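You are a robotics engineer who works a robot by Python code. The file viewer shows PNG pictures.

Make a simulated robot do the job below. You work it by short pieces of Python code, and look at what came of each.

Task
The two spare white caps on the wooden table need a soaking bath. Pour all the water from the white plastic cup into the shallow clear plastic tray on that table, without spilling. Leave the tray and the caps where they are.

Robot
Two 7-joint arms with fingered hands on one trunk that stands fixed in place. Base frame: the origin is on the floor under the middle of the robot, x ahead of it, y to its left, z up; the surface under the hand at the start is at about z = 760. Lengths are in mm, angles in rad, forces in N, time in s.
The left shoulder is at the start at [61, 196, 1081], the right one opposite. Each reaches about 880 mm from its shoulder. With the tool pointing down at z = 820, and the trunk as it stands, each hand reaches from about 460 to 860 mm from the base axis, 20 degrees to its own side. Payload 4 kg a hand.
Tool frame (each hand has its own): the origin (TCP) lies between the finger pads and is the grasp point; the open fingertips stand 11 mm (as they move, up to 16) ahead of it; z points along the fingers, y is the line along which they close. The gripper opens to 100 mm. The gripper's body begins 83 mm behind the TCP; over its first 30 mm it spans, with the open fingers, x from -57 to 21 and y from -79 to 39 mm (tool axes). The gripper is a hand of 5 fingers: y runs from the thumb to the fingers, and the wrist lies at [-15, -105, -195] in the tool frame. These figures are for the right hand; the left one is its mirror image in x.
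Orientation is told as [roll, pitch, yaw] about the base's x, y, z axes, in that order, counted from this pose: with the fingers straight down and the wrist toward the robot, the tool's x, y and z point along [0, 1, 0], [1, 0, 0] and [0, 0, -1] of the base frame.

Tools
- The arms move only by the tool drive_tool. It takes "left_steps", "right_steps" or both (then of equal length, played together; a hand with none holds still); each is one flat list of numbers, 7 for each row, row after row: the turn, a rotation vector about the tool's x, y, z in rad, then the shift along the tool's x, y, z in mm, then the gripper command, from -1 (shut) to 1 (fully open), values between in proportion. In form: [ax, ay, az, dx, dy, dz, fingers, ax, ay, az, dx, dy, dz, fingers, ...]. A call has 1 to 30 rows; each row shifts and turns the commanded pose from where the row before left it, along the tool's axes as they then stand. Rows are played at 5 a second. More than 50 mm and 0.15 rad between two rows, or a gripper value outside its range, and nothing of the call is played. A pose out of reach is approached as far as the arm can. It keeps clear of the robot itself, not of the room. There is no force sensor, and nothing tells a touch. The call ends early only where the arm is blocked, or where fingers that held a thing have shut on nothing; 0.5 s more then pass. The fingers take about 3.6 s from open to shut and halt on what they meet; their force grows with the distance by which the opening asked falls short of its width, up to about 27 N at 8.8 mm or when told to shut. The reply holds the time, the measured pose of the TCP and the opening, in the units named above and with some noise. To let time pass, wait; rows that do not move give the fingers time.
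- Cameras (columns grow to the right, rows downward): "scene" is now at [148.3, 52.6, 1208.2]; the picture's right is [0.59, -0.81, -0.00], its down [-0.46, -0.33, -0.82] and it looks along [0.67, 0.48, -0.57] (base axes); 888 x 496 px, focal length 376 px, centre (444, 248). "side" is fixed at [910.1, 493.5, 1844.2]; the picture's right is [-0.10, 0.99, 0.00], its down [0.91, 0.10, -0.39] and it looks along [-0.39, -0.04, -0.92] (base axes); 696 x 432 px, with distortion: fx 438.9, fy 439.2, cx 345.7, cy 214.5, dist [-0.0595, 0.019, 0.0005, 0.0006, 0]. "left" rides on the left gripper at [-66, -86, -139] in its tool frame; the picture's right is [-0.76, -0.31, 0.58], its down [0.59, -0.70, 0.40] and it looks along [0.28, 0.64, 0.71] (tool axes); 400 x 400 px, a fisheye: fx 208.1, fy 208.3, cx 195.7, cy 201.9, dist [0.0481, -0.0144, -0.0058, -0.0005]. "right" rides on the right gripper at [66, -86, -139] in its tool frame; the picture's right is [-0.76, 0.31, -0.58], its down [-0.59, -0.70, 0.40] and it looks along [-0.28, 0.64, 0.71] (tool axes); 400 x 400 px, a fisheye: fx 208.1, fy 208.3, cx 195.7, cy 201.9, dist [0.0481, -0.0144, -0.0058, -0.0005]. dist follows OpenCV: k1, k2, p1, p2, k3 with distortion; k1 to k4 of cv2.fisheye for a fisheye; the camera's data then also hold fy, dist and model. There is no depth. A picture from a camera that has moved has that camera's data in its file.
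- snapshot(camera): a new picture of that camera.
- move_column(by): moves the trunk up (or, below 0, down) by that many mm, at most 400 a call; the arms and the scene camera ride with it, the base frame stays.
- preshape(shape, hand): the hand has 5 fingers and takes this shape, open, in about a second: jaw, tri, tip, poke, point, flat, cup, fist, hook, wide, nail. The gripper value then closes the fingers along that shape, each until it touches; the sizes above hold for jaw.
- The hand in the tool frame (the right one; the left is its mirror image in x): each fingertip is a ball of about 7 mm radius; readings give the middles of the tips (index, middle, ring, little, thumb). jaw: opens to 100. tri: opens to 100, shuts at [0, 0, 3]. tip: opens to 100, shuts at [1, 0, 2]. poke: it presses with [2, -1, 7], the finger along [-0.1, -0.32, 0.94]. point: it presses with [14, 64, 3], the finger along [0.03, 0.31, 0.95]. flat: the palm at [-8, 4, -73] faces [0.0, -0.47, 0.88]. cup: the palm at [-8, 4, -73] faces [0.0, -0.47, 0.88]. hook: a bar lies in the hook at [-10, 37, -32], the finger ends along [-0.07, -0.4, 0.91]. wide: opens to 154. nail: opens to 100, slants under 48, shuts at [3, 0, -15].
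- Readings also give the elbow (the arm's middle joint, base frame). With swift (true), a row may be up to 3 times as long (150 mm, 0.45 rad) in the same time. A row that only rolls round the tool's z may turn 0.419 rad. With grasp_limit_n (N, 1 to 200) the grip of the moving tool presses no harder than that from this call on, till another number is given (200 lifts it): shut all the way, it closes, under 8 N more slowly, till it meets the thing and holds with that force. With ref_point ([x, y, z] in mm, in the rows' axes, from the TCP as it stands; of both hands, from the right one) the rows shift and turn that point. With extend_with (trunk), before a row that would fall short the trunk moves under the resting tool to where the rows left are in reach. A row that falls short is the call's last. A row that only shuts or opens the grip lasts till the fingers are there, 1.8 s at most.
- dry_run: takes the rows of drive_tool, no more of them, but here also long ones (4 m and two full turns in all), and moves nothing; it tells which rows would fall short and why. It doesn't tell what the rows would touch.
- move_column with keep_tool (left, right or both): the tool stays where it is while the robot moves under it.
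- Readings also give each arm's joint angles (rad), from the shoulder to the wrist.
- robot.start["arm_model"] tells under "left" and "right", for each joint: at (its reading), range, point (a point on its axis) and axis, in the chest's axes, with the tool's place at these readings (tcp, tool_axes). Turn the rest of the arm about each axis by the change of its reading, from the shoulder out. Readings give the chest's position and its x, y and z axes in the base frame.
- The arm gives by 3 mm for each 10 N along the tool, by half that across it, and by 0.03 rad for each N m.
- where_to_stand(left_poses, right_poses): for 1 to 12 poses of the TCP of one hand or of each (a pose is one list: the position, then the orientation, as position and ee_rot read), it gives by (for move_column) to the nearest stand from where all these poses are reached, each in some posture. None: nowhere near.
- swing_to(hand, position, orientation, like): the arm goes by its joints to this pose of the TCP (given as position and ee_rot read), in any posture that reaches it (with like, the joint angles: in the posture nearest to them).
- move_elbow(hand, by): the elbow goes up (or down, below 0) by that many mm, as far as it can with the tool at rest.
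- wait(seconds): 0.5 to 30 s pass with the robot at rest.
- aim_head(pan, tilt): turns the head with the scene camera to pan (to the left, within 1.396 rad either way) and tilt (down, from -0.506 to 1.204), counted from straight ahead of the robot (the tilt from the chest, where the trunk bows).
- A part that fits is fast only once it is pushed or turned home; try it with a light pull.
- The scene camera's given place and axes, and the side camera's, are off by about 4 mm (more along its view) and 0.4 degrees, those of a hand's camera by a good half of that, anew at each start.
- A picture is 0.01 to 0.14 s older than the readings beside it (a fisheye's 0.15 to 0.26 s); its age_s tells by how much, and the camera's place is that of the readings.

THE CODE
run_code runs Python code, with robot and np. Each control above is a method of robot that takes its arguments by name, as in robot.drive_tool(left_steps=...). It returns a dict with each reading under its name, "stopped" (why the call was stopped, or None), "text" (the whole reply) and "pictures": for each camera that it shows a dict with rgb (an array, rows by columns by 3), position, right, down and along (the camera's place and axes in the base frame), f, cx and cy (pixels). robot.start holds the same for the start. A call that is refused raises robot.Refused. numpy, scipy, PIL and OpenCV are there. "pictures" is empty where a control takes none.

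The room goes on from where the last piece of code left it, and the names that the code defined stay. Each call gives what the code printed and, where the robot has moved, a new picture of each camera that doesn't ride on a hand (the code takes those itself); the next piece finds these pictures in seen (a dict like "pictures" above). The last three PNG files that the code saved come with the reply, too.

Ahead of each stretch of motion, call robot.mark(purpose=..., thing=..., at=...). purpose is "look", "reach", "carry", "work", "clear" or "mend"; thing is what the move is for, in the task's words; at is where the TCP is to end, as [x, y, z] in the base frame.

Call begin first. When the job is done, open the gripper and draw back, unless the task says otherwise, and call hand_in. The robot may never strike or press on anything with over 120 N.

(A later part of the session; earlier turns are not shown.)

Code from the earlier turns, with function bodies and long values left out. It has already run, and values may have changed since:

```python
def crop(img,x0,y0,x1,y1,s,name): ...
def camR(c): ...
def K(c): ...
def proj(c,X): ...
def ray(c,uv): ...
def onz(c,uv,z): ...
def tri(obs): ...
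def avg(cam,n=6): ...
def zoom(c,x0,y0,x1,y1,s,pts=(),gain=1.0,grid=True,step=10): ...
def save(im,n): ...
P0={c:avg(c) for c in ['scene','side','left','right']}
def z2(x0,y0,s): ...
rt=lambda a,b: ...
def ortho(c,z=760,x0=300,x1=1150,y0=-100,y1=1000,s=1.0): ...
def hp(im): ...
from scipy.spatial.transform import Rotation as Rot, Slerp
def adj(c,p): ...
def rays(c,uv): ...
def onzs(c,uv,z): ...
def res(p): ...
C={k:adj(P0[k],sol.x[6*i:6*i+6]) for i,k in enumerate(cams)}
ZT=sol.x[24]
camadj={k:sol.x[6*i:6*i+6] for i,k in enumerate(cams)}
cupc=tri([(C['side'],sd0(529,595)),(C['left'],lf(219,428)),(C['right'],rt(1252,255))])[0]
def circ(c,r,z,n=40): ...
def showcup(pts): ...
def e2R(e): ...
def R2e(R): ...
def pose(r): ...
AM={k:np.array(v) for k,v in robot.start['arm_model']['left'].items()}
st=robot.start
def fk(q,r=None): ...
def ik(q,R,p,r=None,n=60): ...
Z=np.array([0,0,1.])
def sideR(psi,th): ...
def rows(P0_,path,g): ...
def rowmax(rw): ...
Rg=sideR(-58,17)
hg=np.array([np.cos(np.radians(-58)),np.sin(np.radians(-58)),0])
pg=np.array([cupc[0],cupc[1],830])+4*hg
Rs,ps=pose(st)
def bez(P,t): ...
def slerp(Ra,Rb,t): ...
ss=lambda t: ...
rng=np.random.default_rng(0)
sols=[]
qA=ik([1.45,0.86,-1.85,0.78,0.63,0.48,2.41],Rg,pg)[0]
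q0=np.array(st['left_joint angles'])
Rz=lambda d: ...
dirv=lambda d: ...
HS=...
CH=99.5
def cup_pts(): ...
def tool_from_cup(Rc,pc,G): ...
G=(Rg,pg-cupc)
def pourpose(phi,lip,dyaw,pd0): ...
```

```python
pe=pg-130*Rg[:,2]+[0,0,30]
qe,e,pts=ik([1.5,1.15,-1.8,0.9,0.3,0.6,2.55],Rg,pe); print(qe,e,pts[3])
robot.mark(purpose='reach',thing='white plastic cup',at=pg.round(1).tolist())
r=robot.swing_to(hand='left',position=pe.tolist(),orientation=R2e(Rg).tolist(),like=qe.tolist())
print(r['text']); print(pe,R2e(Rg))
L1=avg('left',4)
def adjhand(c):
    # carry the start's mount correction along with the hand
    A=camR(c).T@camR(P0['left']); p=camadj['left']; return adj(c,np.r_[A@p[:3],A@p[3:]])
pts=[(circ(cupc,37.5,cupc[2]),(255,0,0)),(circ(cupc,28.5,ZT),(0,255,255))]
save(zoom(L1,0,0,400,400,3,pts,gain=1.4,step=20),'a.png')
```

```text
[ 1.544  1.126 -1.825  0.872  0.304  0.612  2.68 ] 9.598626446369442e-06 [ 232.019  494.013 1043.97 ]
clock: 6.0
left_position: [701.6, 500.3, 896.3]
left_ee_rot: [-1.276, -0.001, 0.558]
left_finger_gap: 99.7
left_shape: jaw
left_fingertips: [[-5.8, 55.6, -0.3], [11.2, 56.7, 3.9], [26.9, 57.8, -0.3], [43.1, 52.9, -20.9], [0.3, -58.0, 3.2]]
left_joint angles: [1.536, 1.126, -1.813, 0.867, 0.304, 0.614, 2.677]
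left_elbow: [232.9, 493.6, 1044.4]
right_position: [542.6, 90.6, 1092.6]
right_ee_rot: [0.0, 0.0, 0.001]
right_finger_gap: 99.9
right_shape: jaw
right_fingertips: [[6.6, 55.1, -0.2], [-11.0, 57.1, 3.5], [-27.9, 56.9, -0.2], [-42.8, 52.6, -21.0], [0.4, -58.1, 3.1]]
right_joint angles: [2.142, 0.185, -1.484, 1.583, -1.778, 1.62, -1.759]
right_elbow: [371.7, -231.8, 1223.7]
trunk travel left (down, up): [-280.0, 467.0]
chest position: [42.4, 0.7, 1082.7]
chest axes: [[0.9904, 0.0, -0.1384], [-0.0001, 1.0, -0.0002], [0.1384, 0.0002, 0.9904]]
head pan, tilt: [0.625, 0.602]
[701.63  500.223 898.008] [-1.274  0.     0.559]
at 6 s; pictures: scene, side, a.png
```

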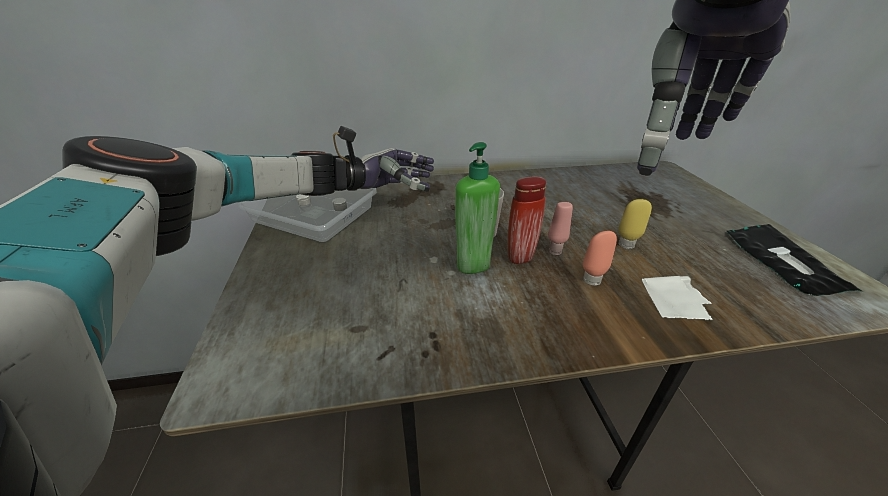

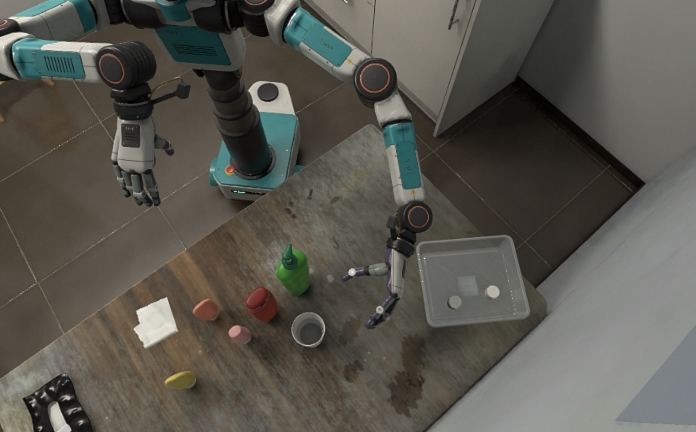

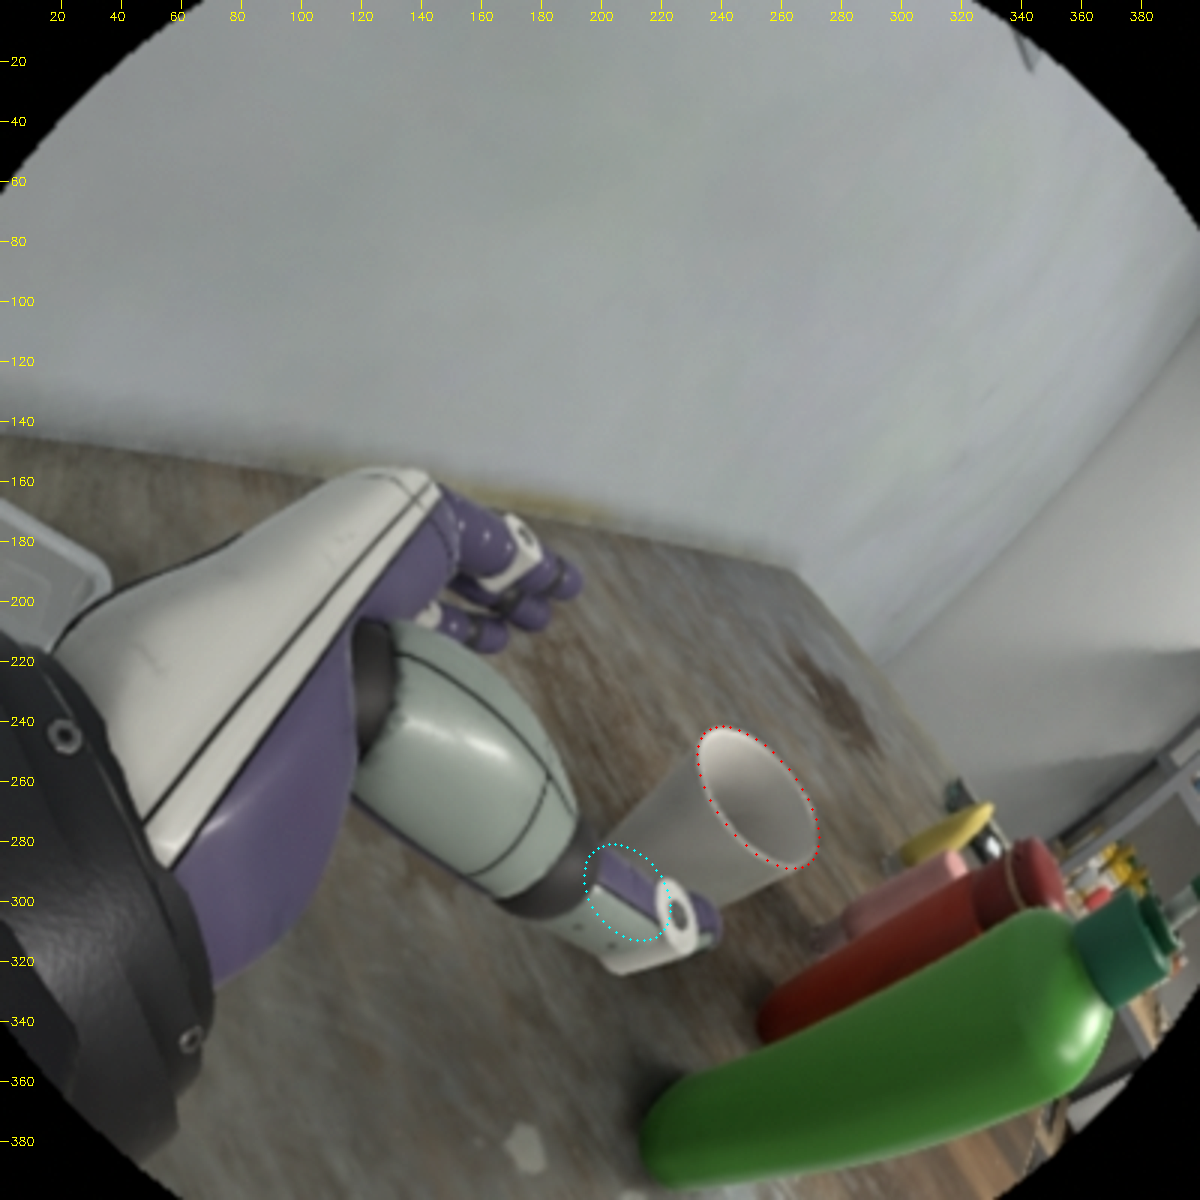

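```python
def cam(k,n=4): 
    c=avg(k,n); return adj(c,camadj[k]) if k in('scene','side','right') else c
Rm,pm=pose(r); tips=np.array(r['left_fingertips'])@Rm.T+pm
D1,S1=cam('side'),cam('scene')
tg=np.array(r['left_fingertips'])@Rg.T+pg
save(zoom(D1,270,220,440,360,7,[(tips,(255,0,0)),(tg,(0,255,0))],gain=1.6),'a.png')
save(zoom(S1,330,120,460,210,8,[(tips,(255,0,0))],gain=1.6),'b.png')
def lipz(phi): return np.interp(phi,[0,15,30,45,60,75,90,105,120],[930,925,913,894,872,852,842,840,850])
for dyaw in [38,42,46]:
    path=[(Rg,pg)]; Rc1,pc1=pourpose(0,[585,765,930],dyaw,-103)
    path+=[tool_from_cup(Rz(dyaw*t),bez([cupc,cupc+[0,20,90],pc1+[90,-130,0],pc1],t),G) for t in np.linspace(0,1,9)[1:]]
    path+=[tool_from_cup(*pourpose(phi,[585,765,lipz(phi)],dyaw,-103),G) for phi in range(15,121,15)]
    print(dyaw,robot.dry_run(left_steps=rows((Rg,pe),path,1))['text'])
```

```text
38 every row is in reach
left fingertips at the last pose, as now bent (base frame): [[630.0, 771.0, 925.0], [625.0, 784.0, 936.0], [615.0, 790.0, 949.0], [597.0, 781.0, 966.0], [539.0, 779.0, 858.0]]
42 every row is in reach
left fingertips at the last pose, as now bent (base frame): [[629.0, 774.0, 925.0], [623.0, 786.0, 936.0], [614.0, 792.0, 949.0], [596.0, 782.0, 966.0], [538.0, 776.0, 858.0]]
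46 every row is in reach
left fingertips at the last pose, as now bent (base frame): [[629.0, 777.0, 925.0], [622.0, 789.0, 936.0], [612.0, 794.0, 949.0], [595.0, 783.0, 966.0], [537.0, 772.0, 858.0]]
at 6 s; pictures: scene, side, a.png, b.png
```

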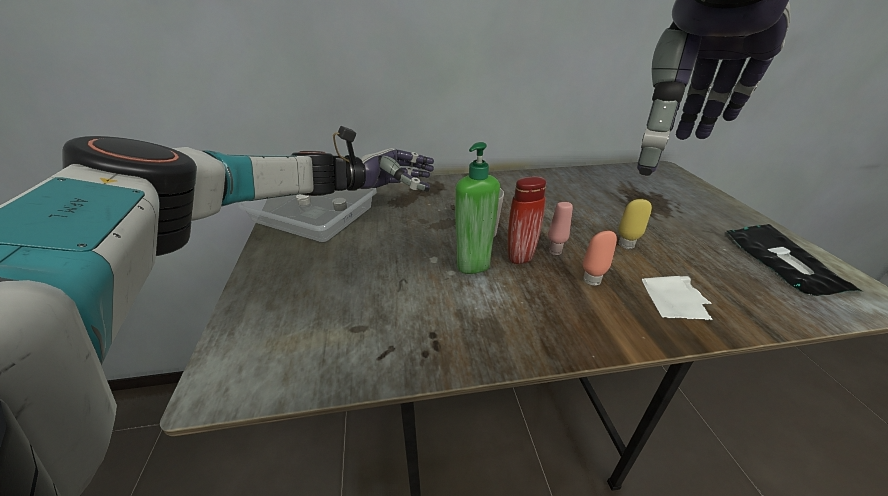

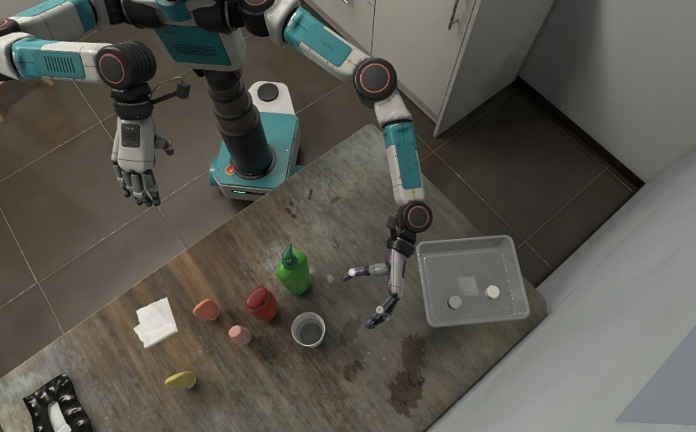

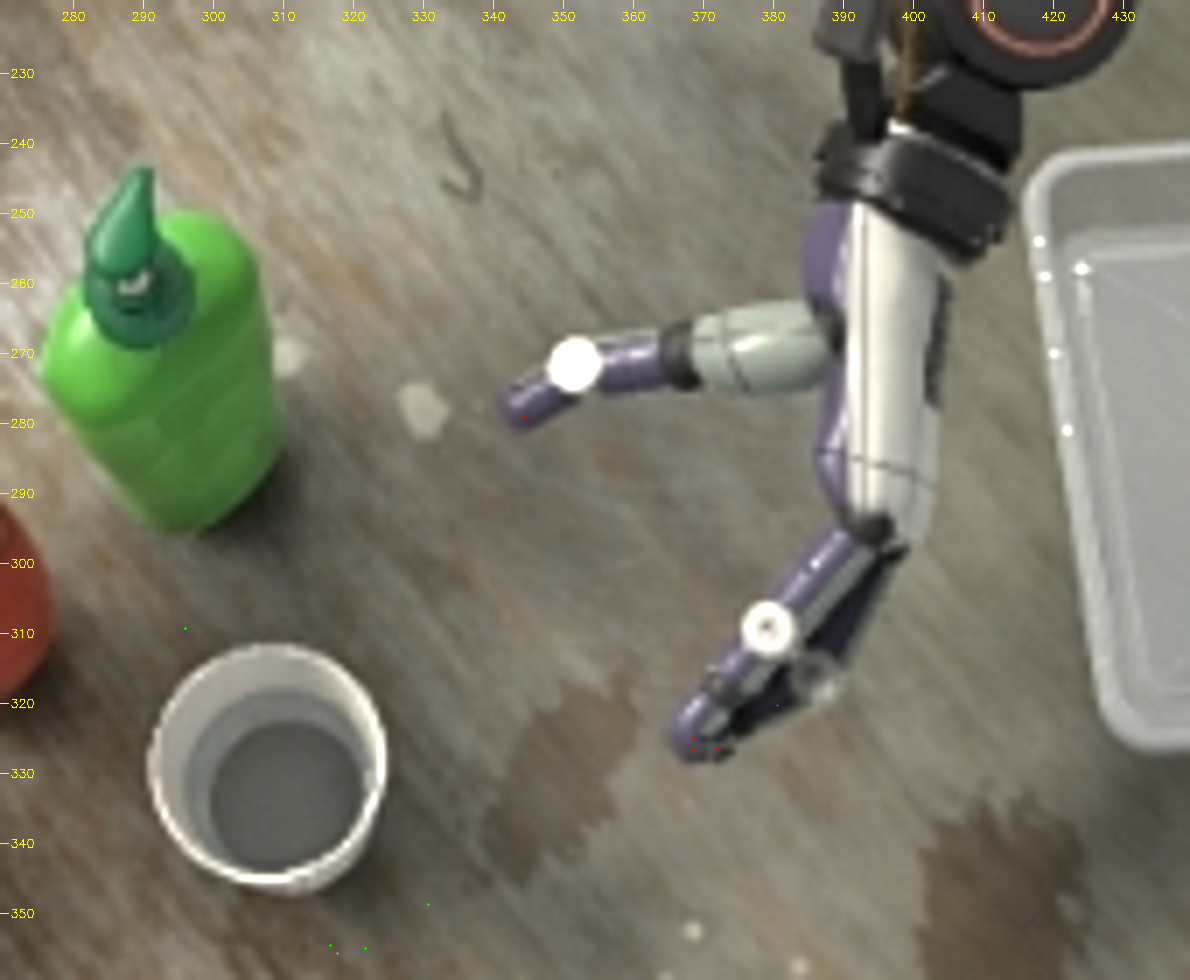

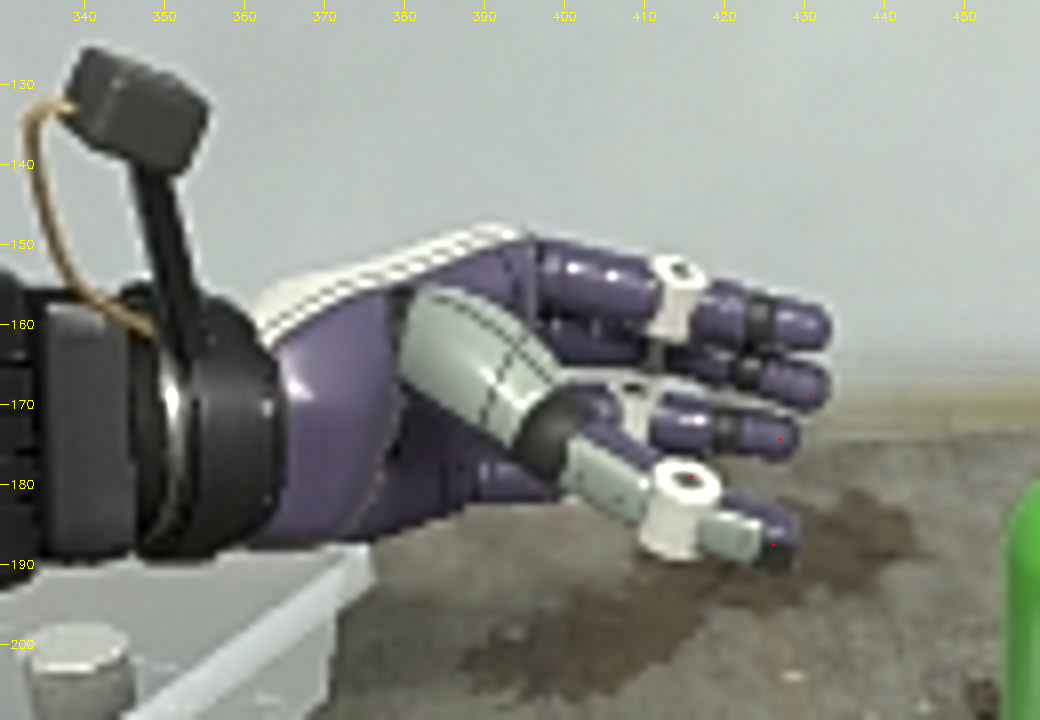

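```python
cupc=cupc+[0.8,0,0]
pg=np.array([cupc[0],cupc[1],830])+6*hg+1.0*Rg[:,1]
cur=(Rg,pe)
def drive(path,g,**kw):
    global cur,r
    rw=rows(cur,path,g); print(rowmax(rw))
    r=robot.drive_tool(left_steps=rw,**kw); cur=path[-1]
    Rm,pm=pose(r)
    print('t',r['clock'],'stopped',r['stopped'],'pos',pm,'err',pm-cur[1],'rot err',Rot.from_matrix(Rm@cur[0].T).as_rotvec(),'gap',r['left_finger_gap'])
    print('q',r['left_joint angles'],'el',r['left_elbow'],'tips',r['left_fingertips'],'chest',r['chest position'])
    return r
N=11
path=[(Rg,bez([pe,pg-65*Rg[:,2],pg],ss(t))) for t in np.arange(1,N+1)/N]
robot.mark(purpose='reach',thing='white plastic cup',at=pg.round(1).tolist())
drive(path,1)
L2=avg('left',4); D2=cam('side')
pts=[(circ(cupc,37.5,cupc[2]),(255,0,0)),(circ(cupc,28.5,ZT),(0,255,255))]
save(zoom(L2,100,130,340,370,4,pts,gain=1.4,step=20),'a.png')
save(zoom(D2,240,220,400,370,7,gain=1.6),'b.png')
```

```text
(11, np.float64(0.0), np.float64(19.56142402936888))
t 9.2 stopped None pos [770.3 393.2 831.2] err [ 0.083 -0.428  1.2  ] rot err [-0.001 -0.002 -0.001] gap 99.7
q [1.368, 0.862, -1.669, 0.766, 0.415, 0.464, 2.506] el [292.4, 436.7, 994.4] tips [[-5.8, 55.6, -0.3], [11.2, 56.7, 3.9], [26.9, 57.8, -0.3], [43.1, 52.9, -20.9], [0.3, -58.0, 3.2]] chest [42.4, 0.7, 1082.7]
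at 9 s; pictures: scene, side, a.png, b.png
```

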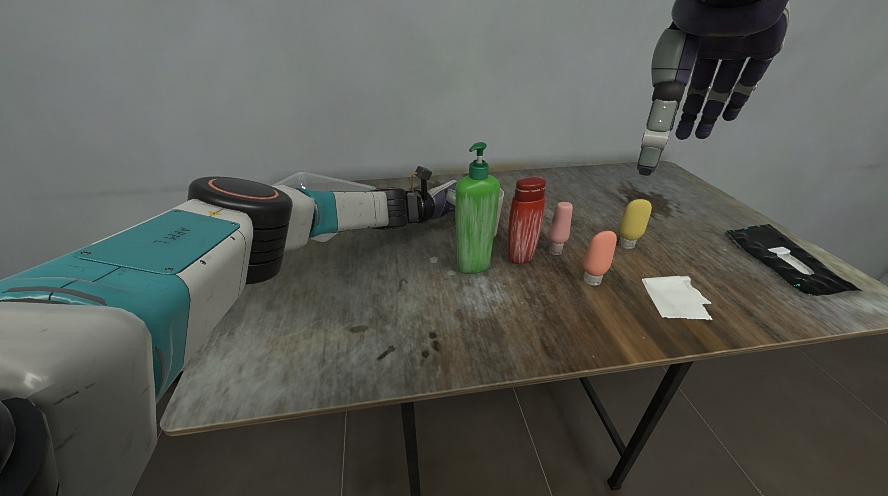

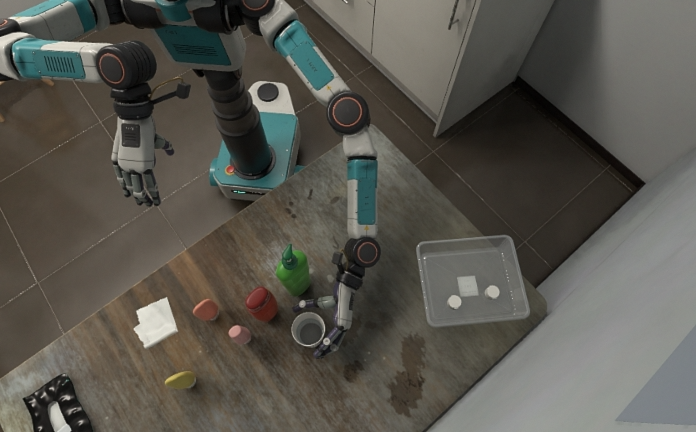

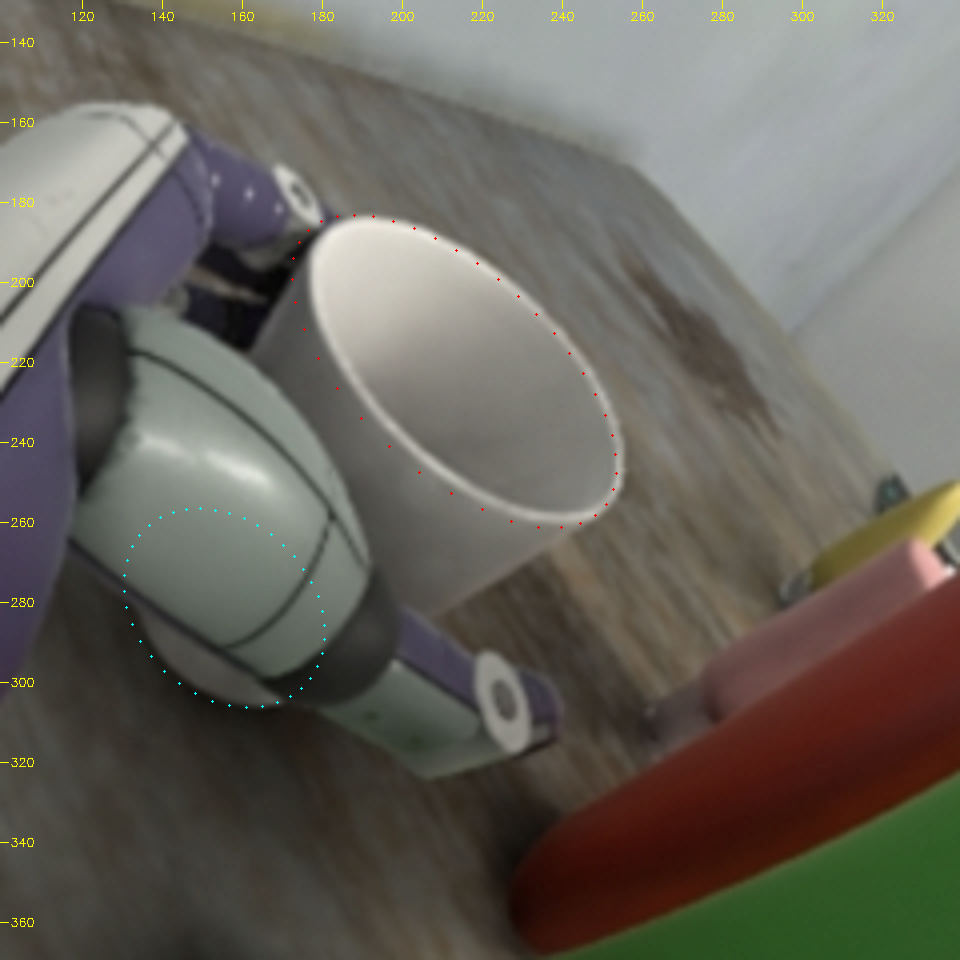

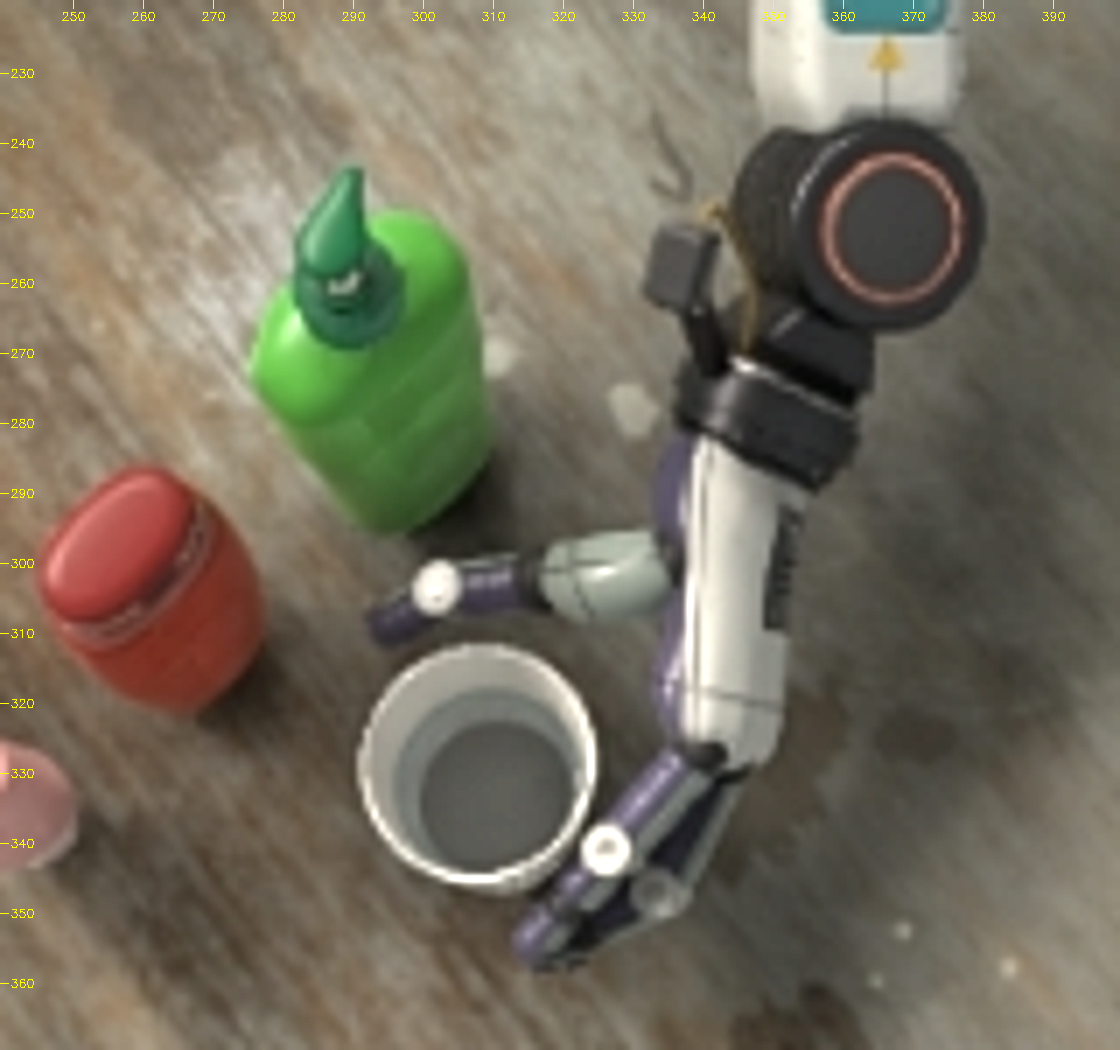

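```python
robot.mark(purpose='reach',thing='white plastic cup',at=pg.round(1).tolist())
drive([cur],-1,grasp_limit_n=12)
L3=avg('left',4); D3=cam('side')
save(zoom(L3,100,130,340,370,4,pts,gain=1.4,step=20),'a.png')
save(zoom(D3,240,220,400,370,7,gain=1.6),'b.png')
print(r['text'])
```

```text
(1, np.float64(0.0), np.float64(0.0))
t 11.8 stopped None pos [770.4 393.4 831. ] err [ 0.183 -0.228  1.   ] rot err [ 0.001 -0.003 -0.001] gap 62.0
q [1.368, 0.862, -1.669, 0.764, 0.415, 0.464, 2.506] el [292.4, 436.7, 994.4] tips [[-6.6, 41.1, 2.9], [11.2, 35.6, 3.6], [26.9, 37.5, 1.6], [43.0, 35.9, -13.2], [0.1, -39.1, 3.2]] chest [42.5, 0.7, 1082.6]
clock: 11.8
left_position: [770.4, 393.4, 831.0]
left_ee_rot: [-1.275, -0.003, 0.558]
left_finger_gap: 62.0
left_shape: jaw
left_fingertips: [[-6.6, 41.1, 2.9], [11.2, 35.6, 3.6], [26.9, 37.5, 1.6], [43.0, 35.9, -13.2], [0.1, -39.1, 3.2]]
left_joint angles: [1.368, 0.862, -1.669, 0.764, 0.415, 0.464, 2.506]
left_elbow: [292.4, 436.7, 994.4]
right_position: [542.5, 90.7, 1092.5]
right_ee_rot: [0.0, 0.0, 0.001]
right_finger_gap: 99.9
right_shape: jaw
right_fingertips: [[6.6, 55.1, -0.2], [-11.0, 57.1, 3.5], [-27.9, 56.9, -0.2], [-42.8, 52.6, -21.0], [0.4, -58.1, 3.1]]
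right_joint angles: [2.143, 0.185, -1.484, 1.583, -1.778, 1.62, -1.759]
right_elbow: [371.7, -231.8, 1223.7]
left joints allow a turn about the tool's z of: [0.349, -0.349]
trunk travel left (down, up): [-280.0, 467.0]
chest position: [42.5, 0.7, 1082.6]
chest axes: [[0.9903, 0.0001, -0.1387], [-0.0001, 1.0, -0.0002], [0.1387, 0.0002, 0.9903]]
head pan, tilt: [0.625, 0.602]
at 12 s; pictures: scene, side, a.png, b.png
```

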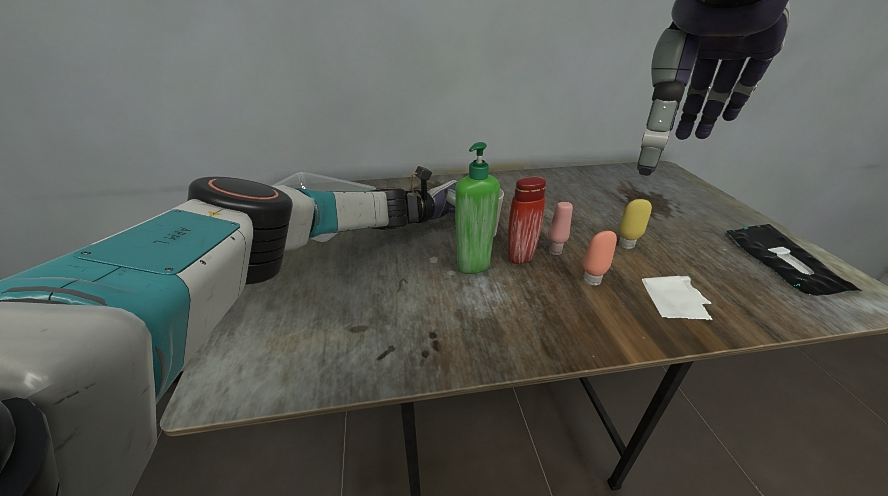

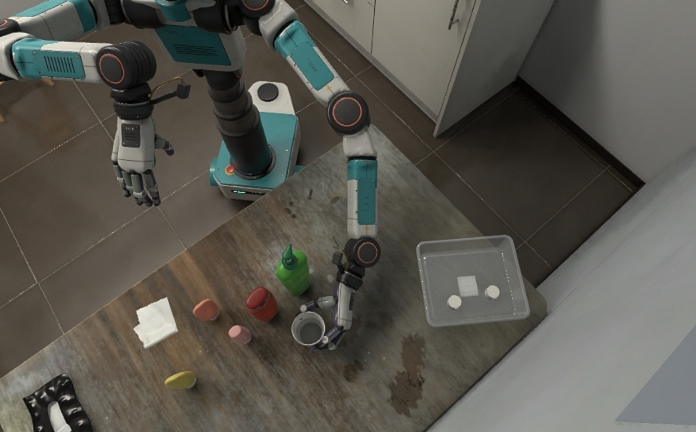

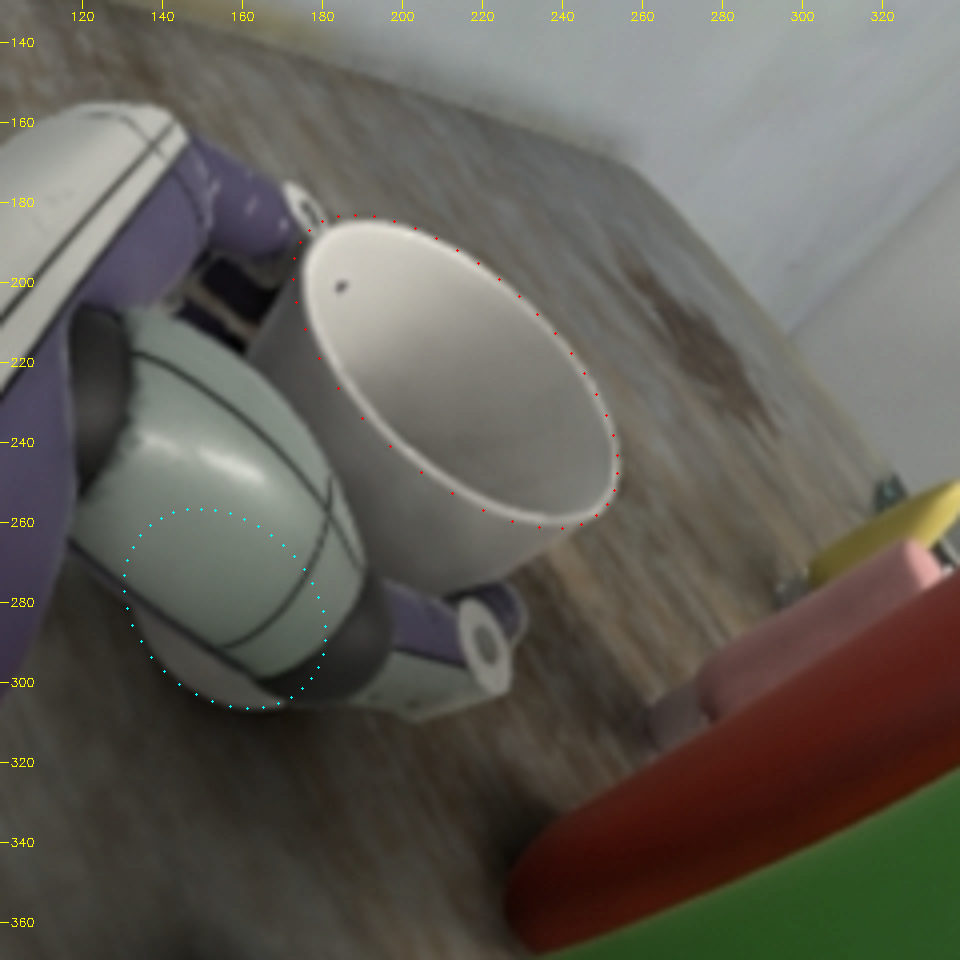

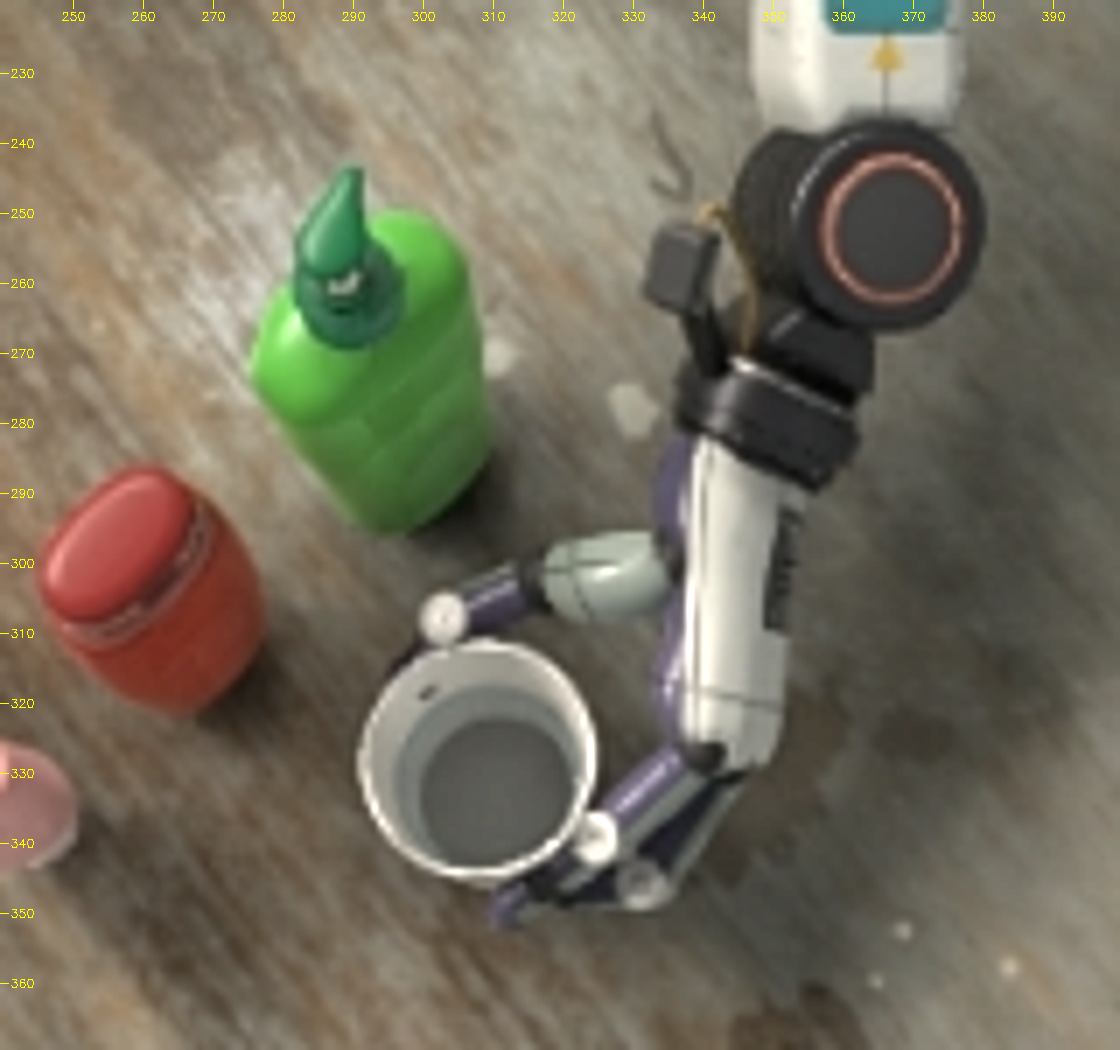

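```python
G=(Rg,pg-cupc)
DY=40; LIP=np.array([588,768.])
robot.mark(purpose='carry',thing='white plastic cup',at=tool_from_cup(*pourpose(0,[*LIP,930],DY,-103),G)[1].round(1).tolist())
lift=np.array([0,6,36.])
drive([(Rg,pg+lift*ss(t)) for t in np.arange(1,7)/6],-1)
L4=avg('left',4); D4=cam('side')
save(np.hstack([zoom(L3,100,130,340,370,3,gain=1.4,step=20),zoom(L4,100,130,340,370,3,gain=1.4,step=20)]),'a.png')
save(zoom(D4,240,220,400,370,6,gain=1.6),'b.png')
```

```text
(6, np.float64(0.0), np.float64(8.78621254376406))
t 13.4 stopped None pos [770.6 401.  865.6] err [ 0.383  1.372 -0.4  ] rot err [-0.002 -0.004  0.   ] gap 60.7
q [1.461, 0.918, -1.728, 0.845, 0.372, 0.431, 2.585] el [284.5, 450.6, 1018.4] tips [[-6.1, 42.2, 4.5], [11.5, 35.4, 4.3], [28.1, 36.2, 0.3], [43.2, 35.6, -13.5], [0.1, -39.1, 3.2]] chest [42.5, 0.8, 1082.6]
at 13 s; pictures: scene, side, a.png, b.png
```

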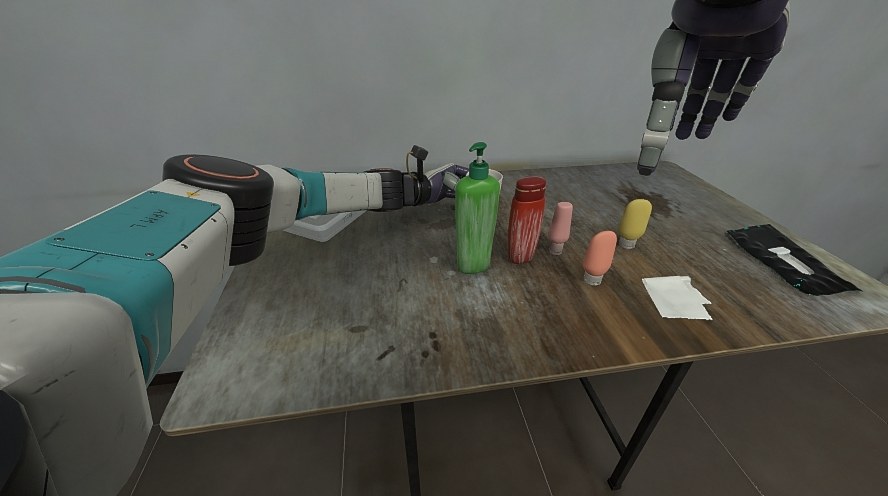

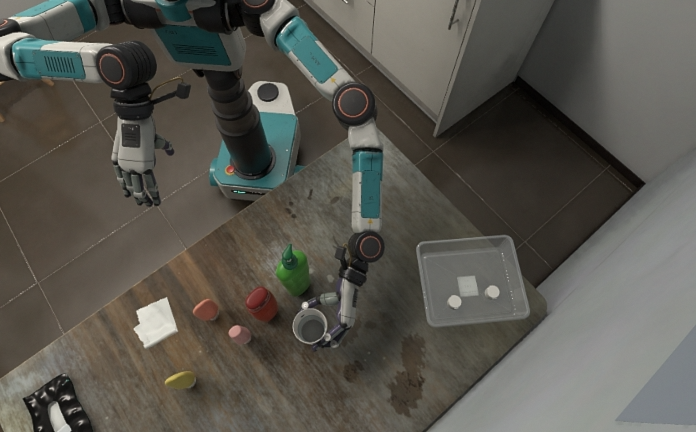

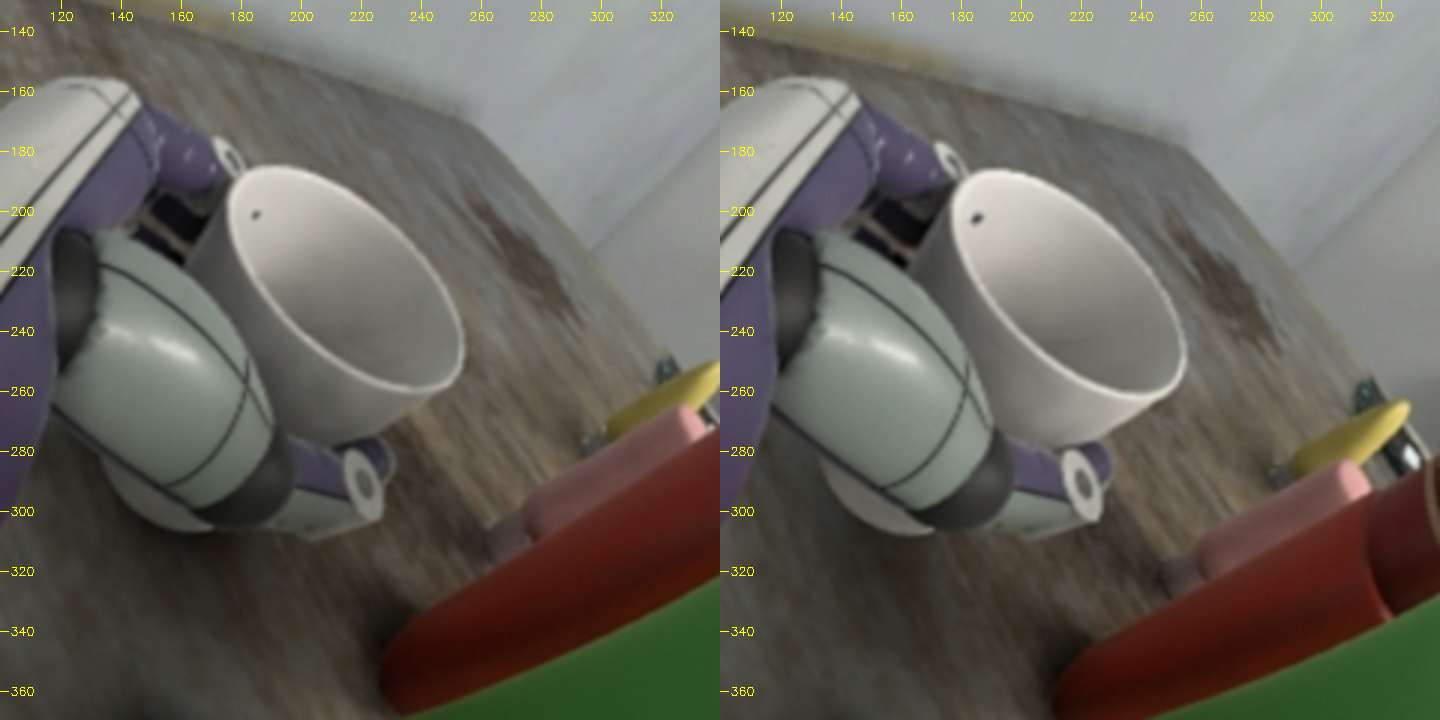

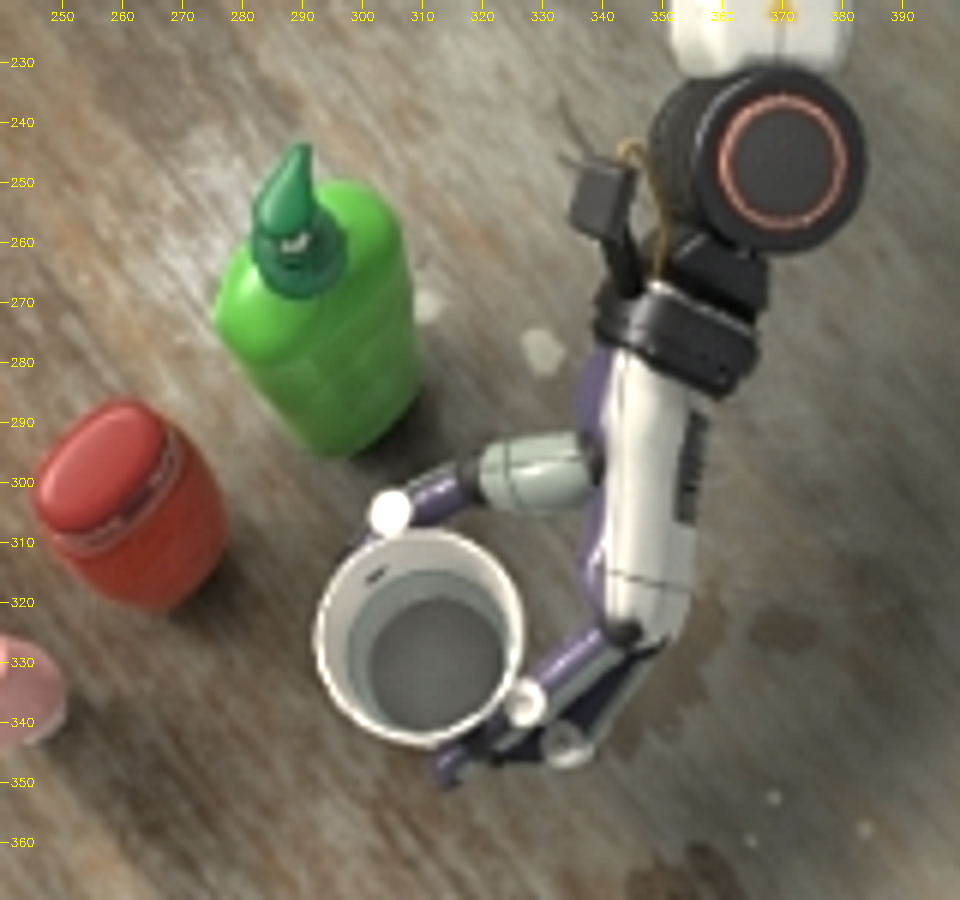

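```python
def lows(Rc,pc):
    R,p=tool_from_cup(Rc,pc,G); d={k:(p+R@v[0])-[0,0,v[1]] for k,v in HS.items()}
    cp=cup_pts()@Rc.T+pc; d['cup']=cp[cp[:,2].argmin()]; k=min(d,key=lambda k:d[k][2]); return k,d[k].round()
PD=-103
def carry(DY,PH=20,N=26):
    l0=cupc+lift+37*dirv(PD); l1=np.array([*LIP,lipz(PH)]); out=[]
    for t in np.arange(1,N+1)/N:
        s=ss(t); lip=bez([l0,l0+[-10,90,45],l1+[90,-110,15],l1],s)
        out.append(pourpose(PH*ss((t-.65)/.35),lip,DY*s,PD))
    return out
for DY in [38,41]:
    cp=carry(DY)+[pourpose(ph,[*LIP,lipz(ph)],DY,PD) for ph in range(25,121,5)]
    q=np.array(r['left_joint angles']); print('DY',DY)
    for i,c in enumerate(cp):
        R,p=tool_from_cup(*c,G); q,e,pt=ik(q,R,p)
        if i%2: print(i,p.round(),q.round(2),round(e,3),lows(*c))
    print(robot.dry_run(left_steps=rows(cur,[tool_from_cup(*c,G) for c in cp[1::2]],-1))['text'])
```

```text
DY 38
1 [769. 404. 868.] [ 1.47  0.93 -1.73  0.85  0.37  0.42  2.59] 0.0 ('cup', array([794., 409., 800.]))
3 [766. 419. 874.] [ 1.47  0.95 -1.73  0.87  0.37  0.4   2.59] 0.0 ('cup', array([791., 424., 806.]))
5 [760. 443. 882.] [ 1.49  1.   -1.73  0.9   0.38  0.37  2.6 ] 0.0 ('cup', array([784., 449., 813.]))
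7 [750. 477. 889.] [ 1.49  1.05 -1.73  0.91  0.38  0.34  2.61] 0.0 ('cup', array([773., 485., 821.]))
9 [735. 519. 895.] [ 1.5   1.1  -1.73  0.91  0.39  0.34  2.62] 0.0 ('cup', array([758., 529., 827.]))
11 [716. 569. 899.] [ 1.5   1.15 -1.74  0.88  0.4   0.35  2.63] 0.0 ('cup', array([738., 580., 831.]))
13 [692. 620. 901.] [ 1.48  1.19 -1.74  0.82  0.41  0.38  2.65] 0.0 ('cup', array([713., 633., 833.]))
15 [667. 671. 900.] [ 1.46  1.22 -1.74  0.73  0.42  0.42  2.67] 0.0 ('cup', array([687., 685., 832.]))
17 [641. 716. 898.] [ 1.43  1.23 -1.75  0.63  0.44  0.46  2.68] 0.0 ('cup', array([645., 692., 830.]))
19 [616. 755. 898.] [ 1.42  1.25 -1.75  0.57  0.43  0.46  2.64] 0.0 ('cup', array([619., 736., 828.]))
21 [594. 784. 900.] [ 1.42  1.28 -1.75  0.55  0.4   0.43  2.58] 0.0 ('cup', array([596., 773., 828.]))
23 [580. 802. 902.] [ 1.43  1.31 -1.75  0.57  0.37  0.39  2.5 ] 0.0 ('cup', array([579., 798., 829.]))
25 [575. 808. 903.] [ 1.44  1.32 -1.74  0.58  0.36  0.36  2.47] 0.0 ('cup', array([572., 807., 830.]))
27 [574. 811. 903.] [ 1.45  1.35 -1.71  0.67  0.32  0.26  2.31] 0.0 ('cup', array([566., 821., 831.]))
29 [573. 812. 898.] [ 1.4   1.38 -1.61  0.74  0.33  0.16  2.09] 0.0 ('cup', array([560., 833., 830.]))
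31 [573. 811. 892.] [ 1.21  1.39 -1.35  0.81  0.37  0.06  1.8 ] 0.0 ('cup', array([555., 843., 829.]))
33 [574. 810. 885.] [ 0.88  1.37 -0.9   0.87  0.28 -0.04  1.59] 0.0 ('cup', array([552., 851., 830.]))
35 [575. 807. 879.] [ 0.68  1.33 -0.6   0.93  0.06 -0.12  1.53] 0.0 ('cup', array([549., 856., 833.]))
37 [577. 803. 876.] [ 0.58  1.29 -0.46  0.98 -0.13 -0.2   1.49] 0.0 ('thumbtip', array([554., 787., 835.]))
39 [579. 799. 875.] [ 0.54  1.26 -0.4   1.03 -0.3  -0.26  1.44] 0.0 ('thumbtip', array([554., 788., 834.]))
41 [582. 793. 879.] [ 0.52  1.25 -0.39  1.07 -0.43 -0.33  1.39] 0.0 ('thumbtip', array([554., 787., 838.]))
43 [585. 786. 886.] [ 0.53  1.25 -0.42  1.11 -0.53 -0.4   1.32] 0.0 ('cam', array([496., 624., 841.]))
45 [588. 780. 895.] [ 0.54  1.25 -0.45  1.15 -0.61 -0.46  1.23] 0.0 ('cam', array([497., 622., 831.]))
every row is in reach
left fingertips at the last pose, as now bent (base frame): [[626.0, 779.0, 914.0], [612.0, 788.0, 922.0], [603.0, 796.0, 934.0], [590.0, 793.0, 950.0], [558.0, 783.0, 869.0]]
DY 41
1 [769. 404. 868.] [ 1.47  0.93 -1.73  0.85  0.37  0.42  2.59] 0.0 ('cup', array([794., 409., 800.]))
3 [766. 419. 874.] [ 1.47  0.96 -1.73  0.88  0.38  0.39  2.59] 0.0 ('cup', array([790., 424., 806.]))
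5 [760. 443. 882.] [ 1.48  1.   -1.72  0.91  0.38  0.35  2.59] 0.0 ('cup', array([784., 450., 813.]))
7 [750. 477. 889.] [ 1.49  1.06 -1.72  0.93  0.39  0.32  2.6 ] 0.0 ('cup', array([773., 485., 821.]))
9 [734. 519. 895.] [ 1.49  1.11 -1.71  0.94  0.4   0.3   2.6 ] 0.0 ('cup', array([757., 530., 827.]))
11 [715. 569. 899.] [ 1.48  1.17 -1.71  0.92  0.41  0.3   2.61] 0.0 ('cup', array([737., 581., 831.]))
13 [691. 620. 901.] [ 1.47  1.21 -1.7   0.87  0.43  0.32  2.62] 0.0 ('cup', array([712., 634., 833.]))
15 [666. 671. 900.] [ 1.44  1.25 -1.7   0.8   0.45  0.34  2.63] 0.0 ('cup', array([685., 686., 832.]))
17 [639. 716. 898.] [ 1.41  1.27 -1.7   0.73  0.47  0.36  2.63] 0.0 ('cup', array([644., 692., 830.]))
19 [614. 754. 898.] [ 1.4   1.3  -1.7   0.69  0.46  0.35  2.59] 0.0 ('cup', array([618., 736., 828.]))
21 [593. 783. 900.] [ 1.41  1.33 -1.69  0.68  0.43  0.31  2.51] 0.0 ('cup', array([594., 773., 828.]))
23 [578. 801. 902.] [ 1.41  1.36 -1.68  0.7   0.4   0.26  2.44] 0.0 ('cup', array([577., 797., 829.]))
25 [573. 808. 903.] [ 1.42  1.37 -1.68  0.71  0.39  0.24  2.41] 0.0 ('cup', array([570., 806., 830.]))
27 [571. 810. 903.] [ 1.41  1.39 -1.63  0.77  0.35  0.14  2.26] 0.0 ('cup', array([563., 819., 831.]))
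29 [571. 811. 898.] [ 1.28  1.41 -1.45  0.83  0.35  0.05  2.04] 0.0 ('cup', array([557., 831., 830.]))
31 [571. 811. 892.] [ 1.03  1.4  -1.11  0.88  0.24 -0.05  1.88] 0.0 ('cup', array([551., 841., 829.]))
33 [572. 809. 885.] [ 0.85  1.38 -0.88  0.93  0.03 -0.13  1.86] 0.0 ('cup', array([547., 849., 830.]))
35 [573. 806. 879.] [ 0.77  1.37 -0.79  0.98 -0.15 -0.22  1.84] 0.0 ('cup', array([544., 854., 833.]))
37 [575. 803. 876.] [ 0.75  1.36 -0.78  1.02 -0.27 -0.3   1.79] 0.0 ('thumbtip', array([553., 786., 835.]))
39 [578. 798. 875.] [ 0.76  1.35 -0.8   1.06 -0.37 -0.38  1.72] 0.0 ('thumbtip', array([553., 786., 834.]))
41 [581. 792. 879.] [ 0.77  1.34 -0.83  1.1  -0.43 -0.46  1.61] 0.0 ('thumbtip', array([553., 785., 838.]))
43 [584. 786. 886.] [ 0.8   1.33 -0.86  1.13 -0.49 -0.53  1.49] 0.0 ('cam', array([504., 619., 841.]))
45 [587. 780. 895.] [ 0.82  1.33 -0.89  1.16 -0.54 -0.59  1.36] 0.0 ('cam', array([505., 617., 831.]))
every row is in reach
left fingertips at the last pose, as now bent (base frame): [[625.0, 781.0, 914.0], [611.0, 790.0, 922.0], [601.0, 796.0, 934.0], [588.0, 793.0, 950.0], [558.0, 781.0, 869.0]]
at 13 s; pictures: scene, side
```

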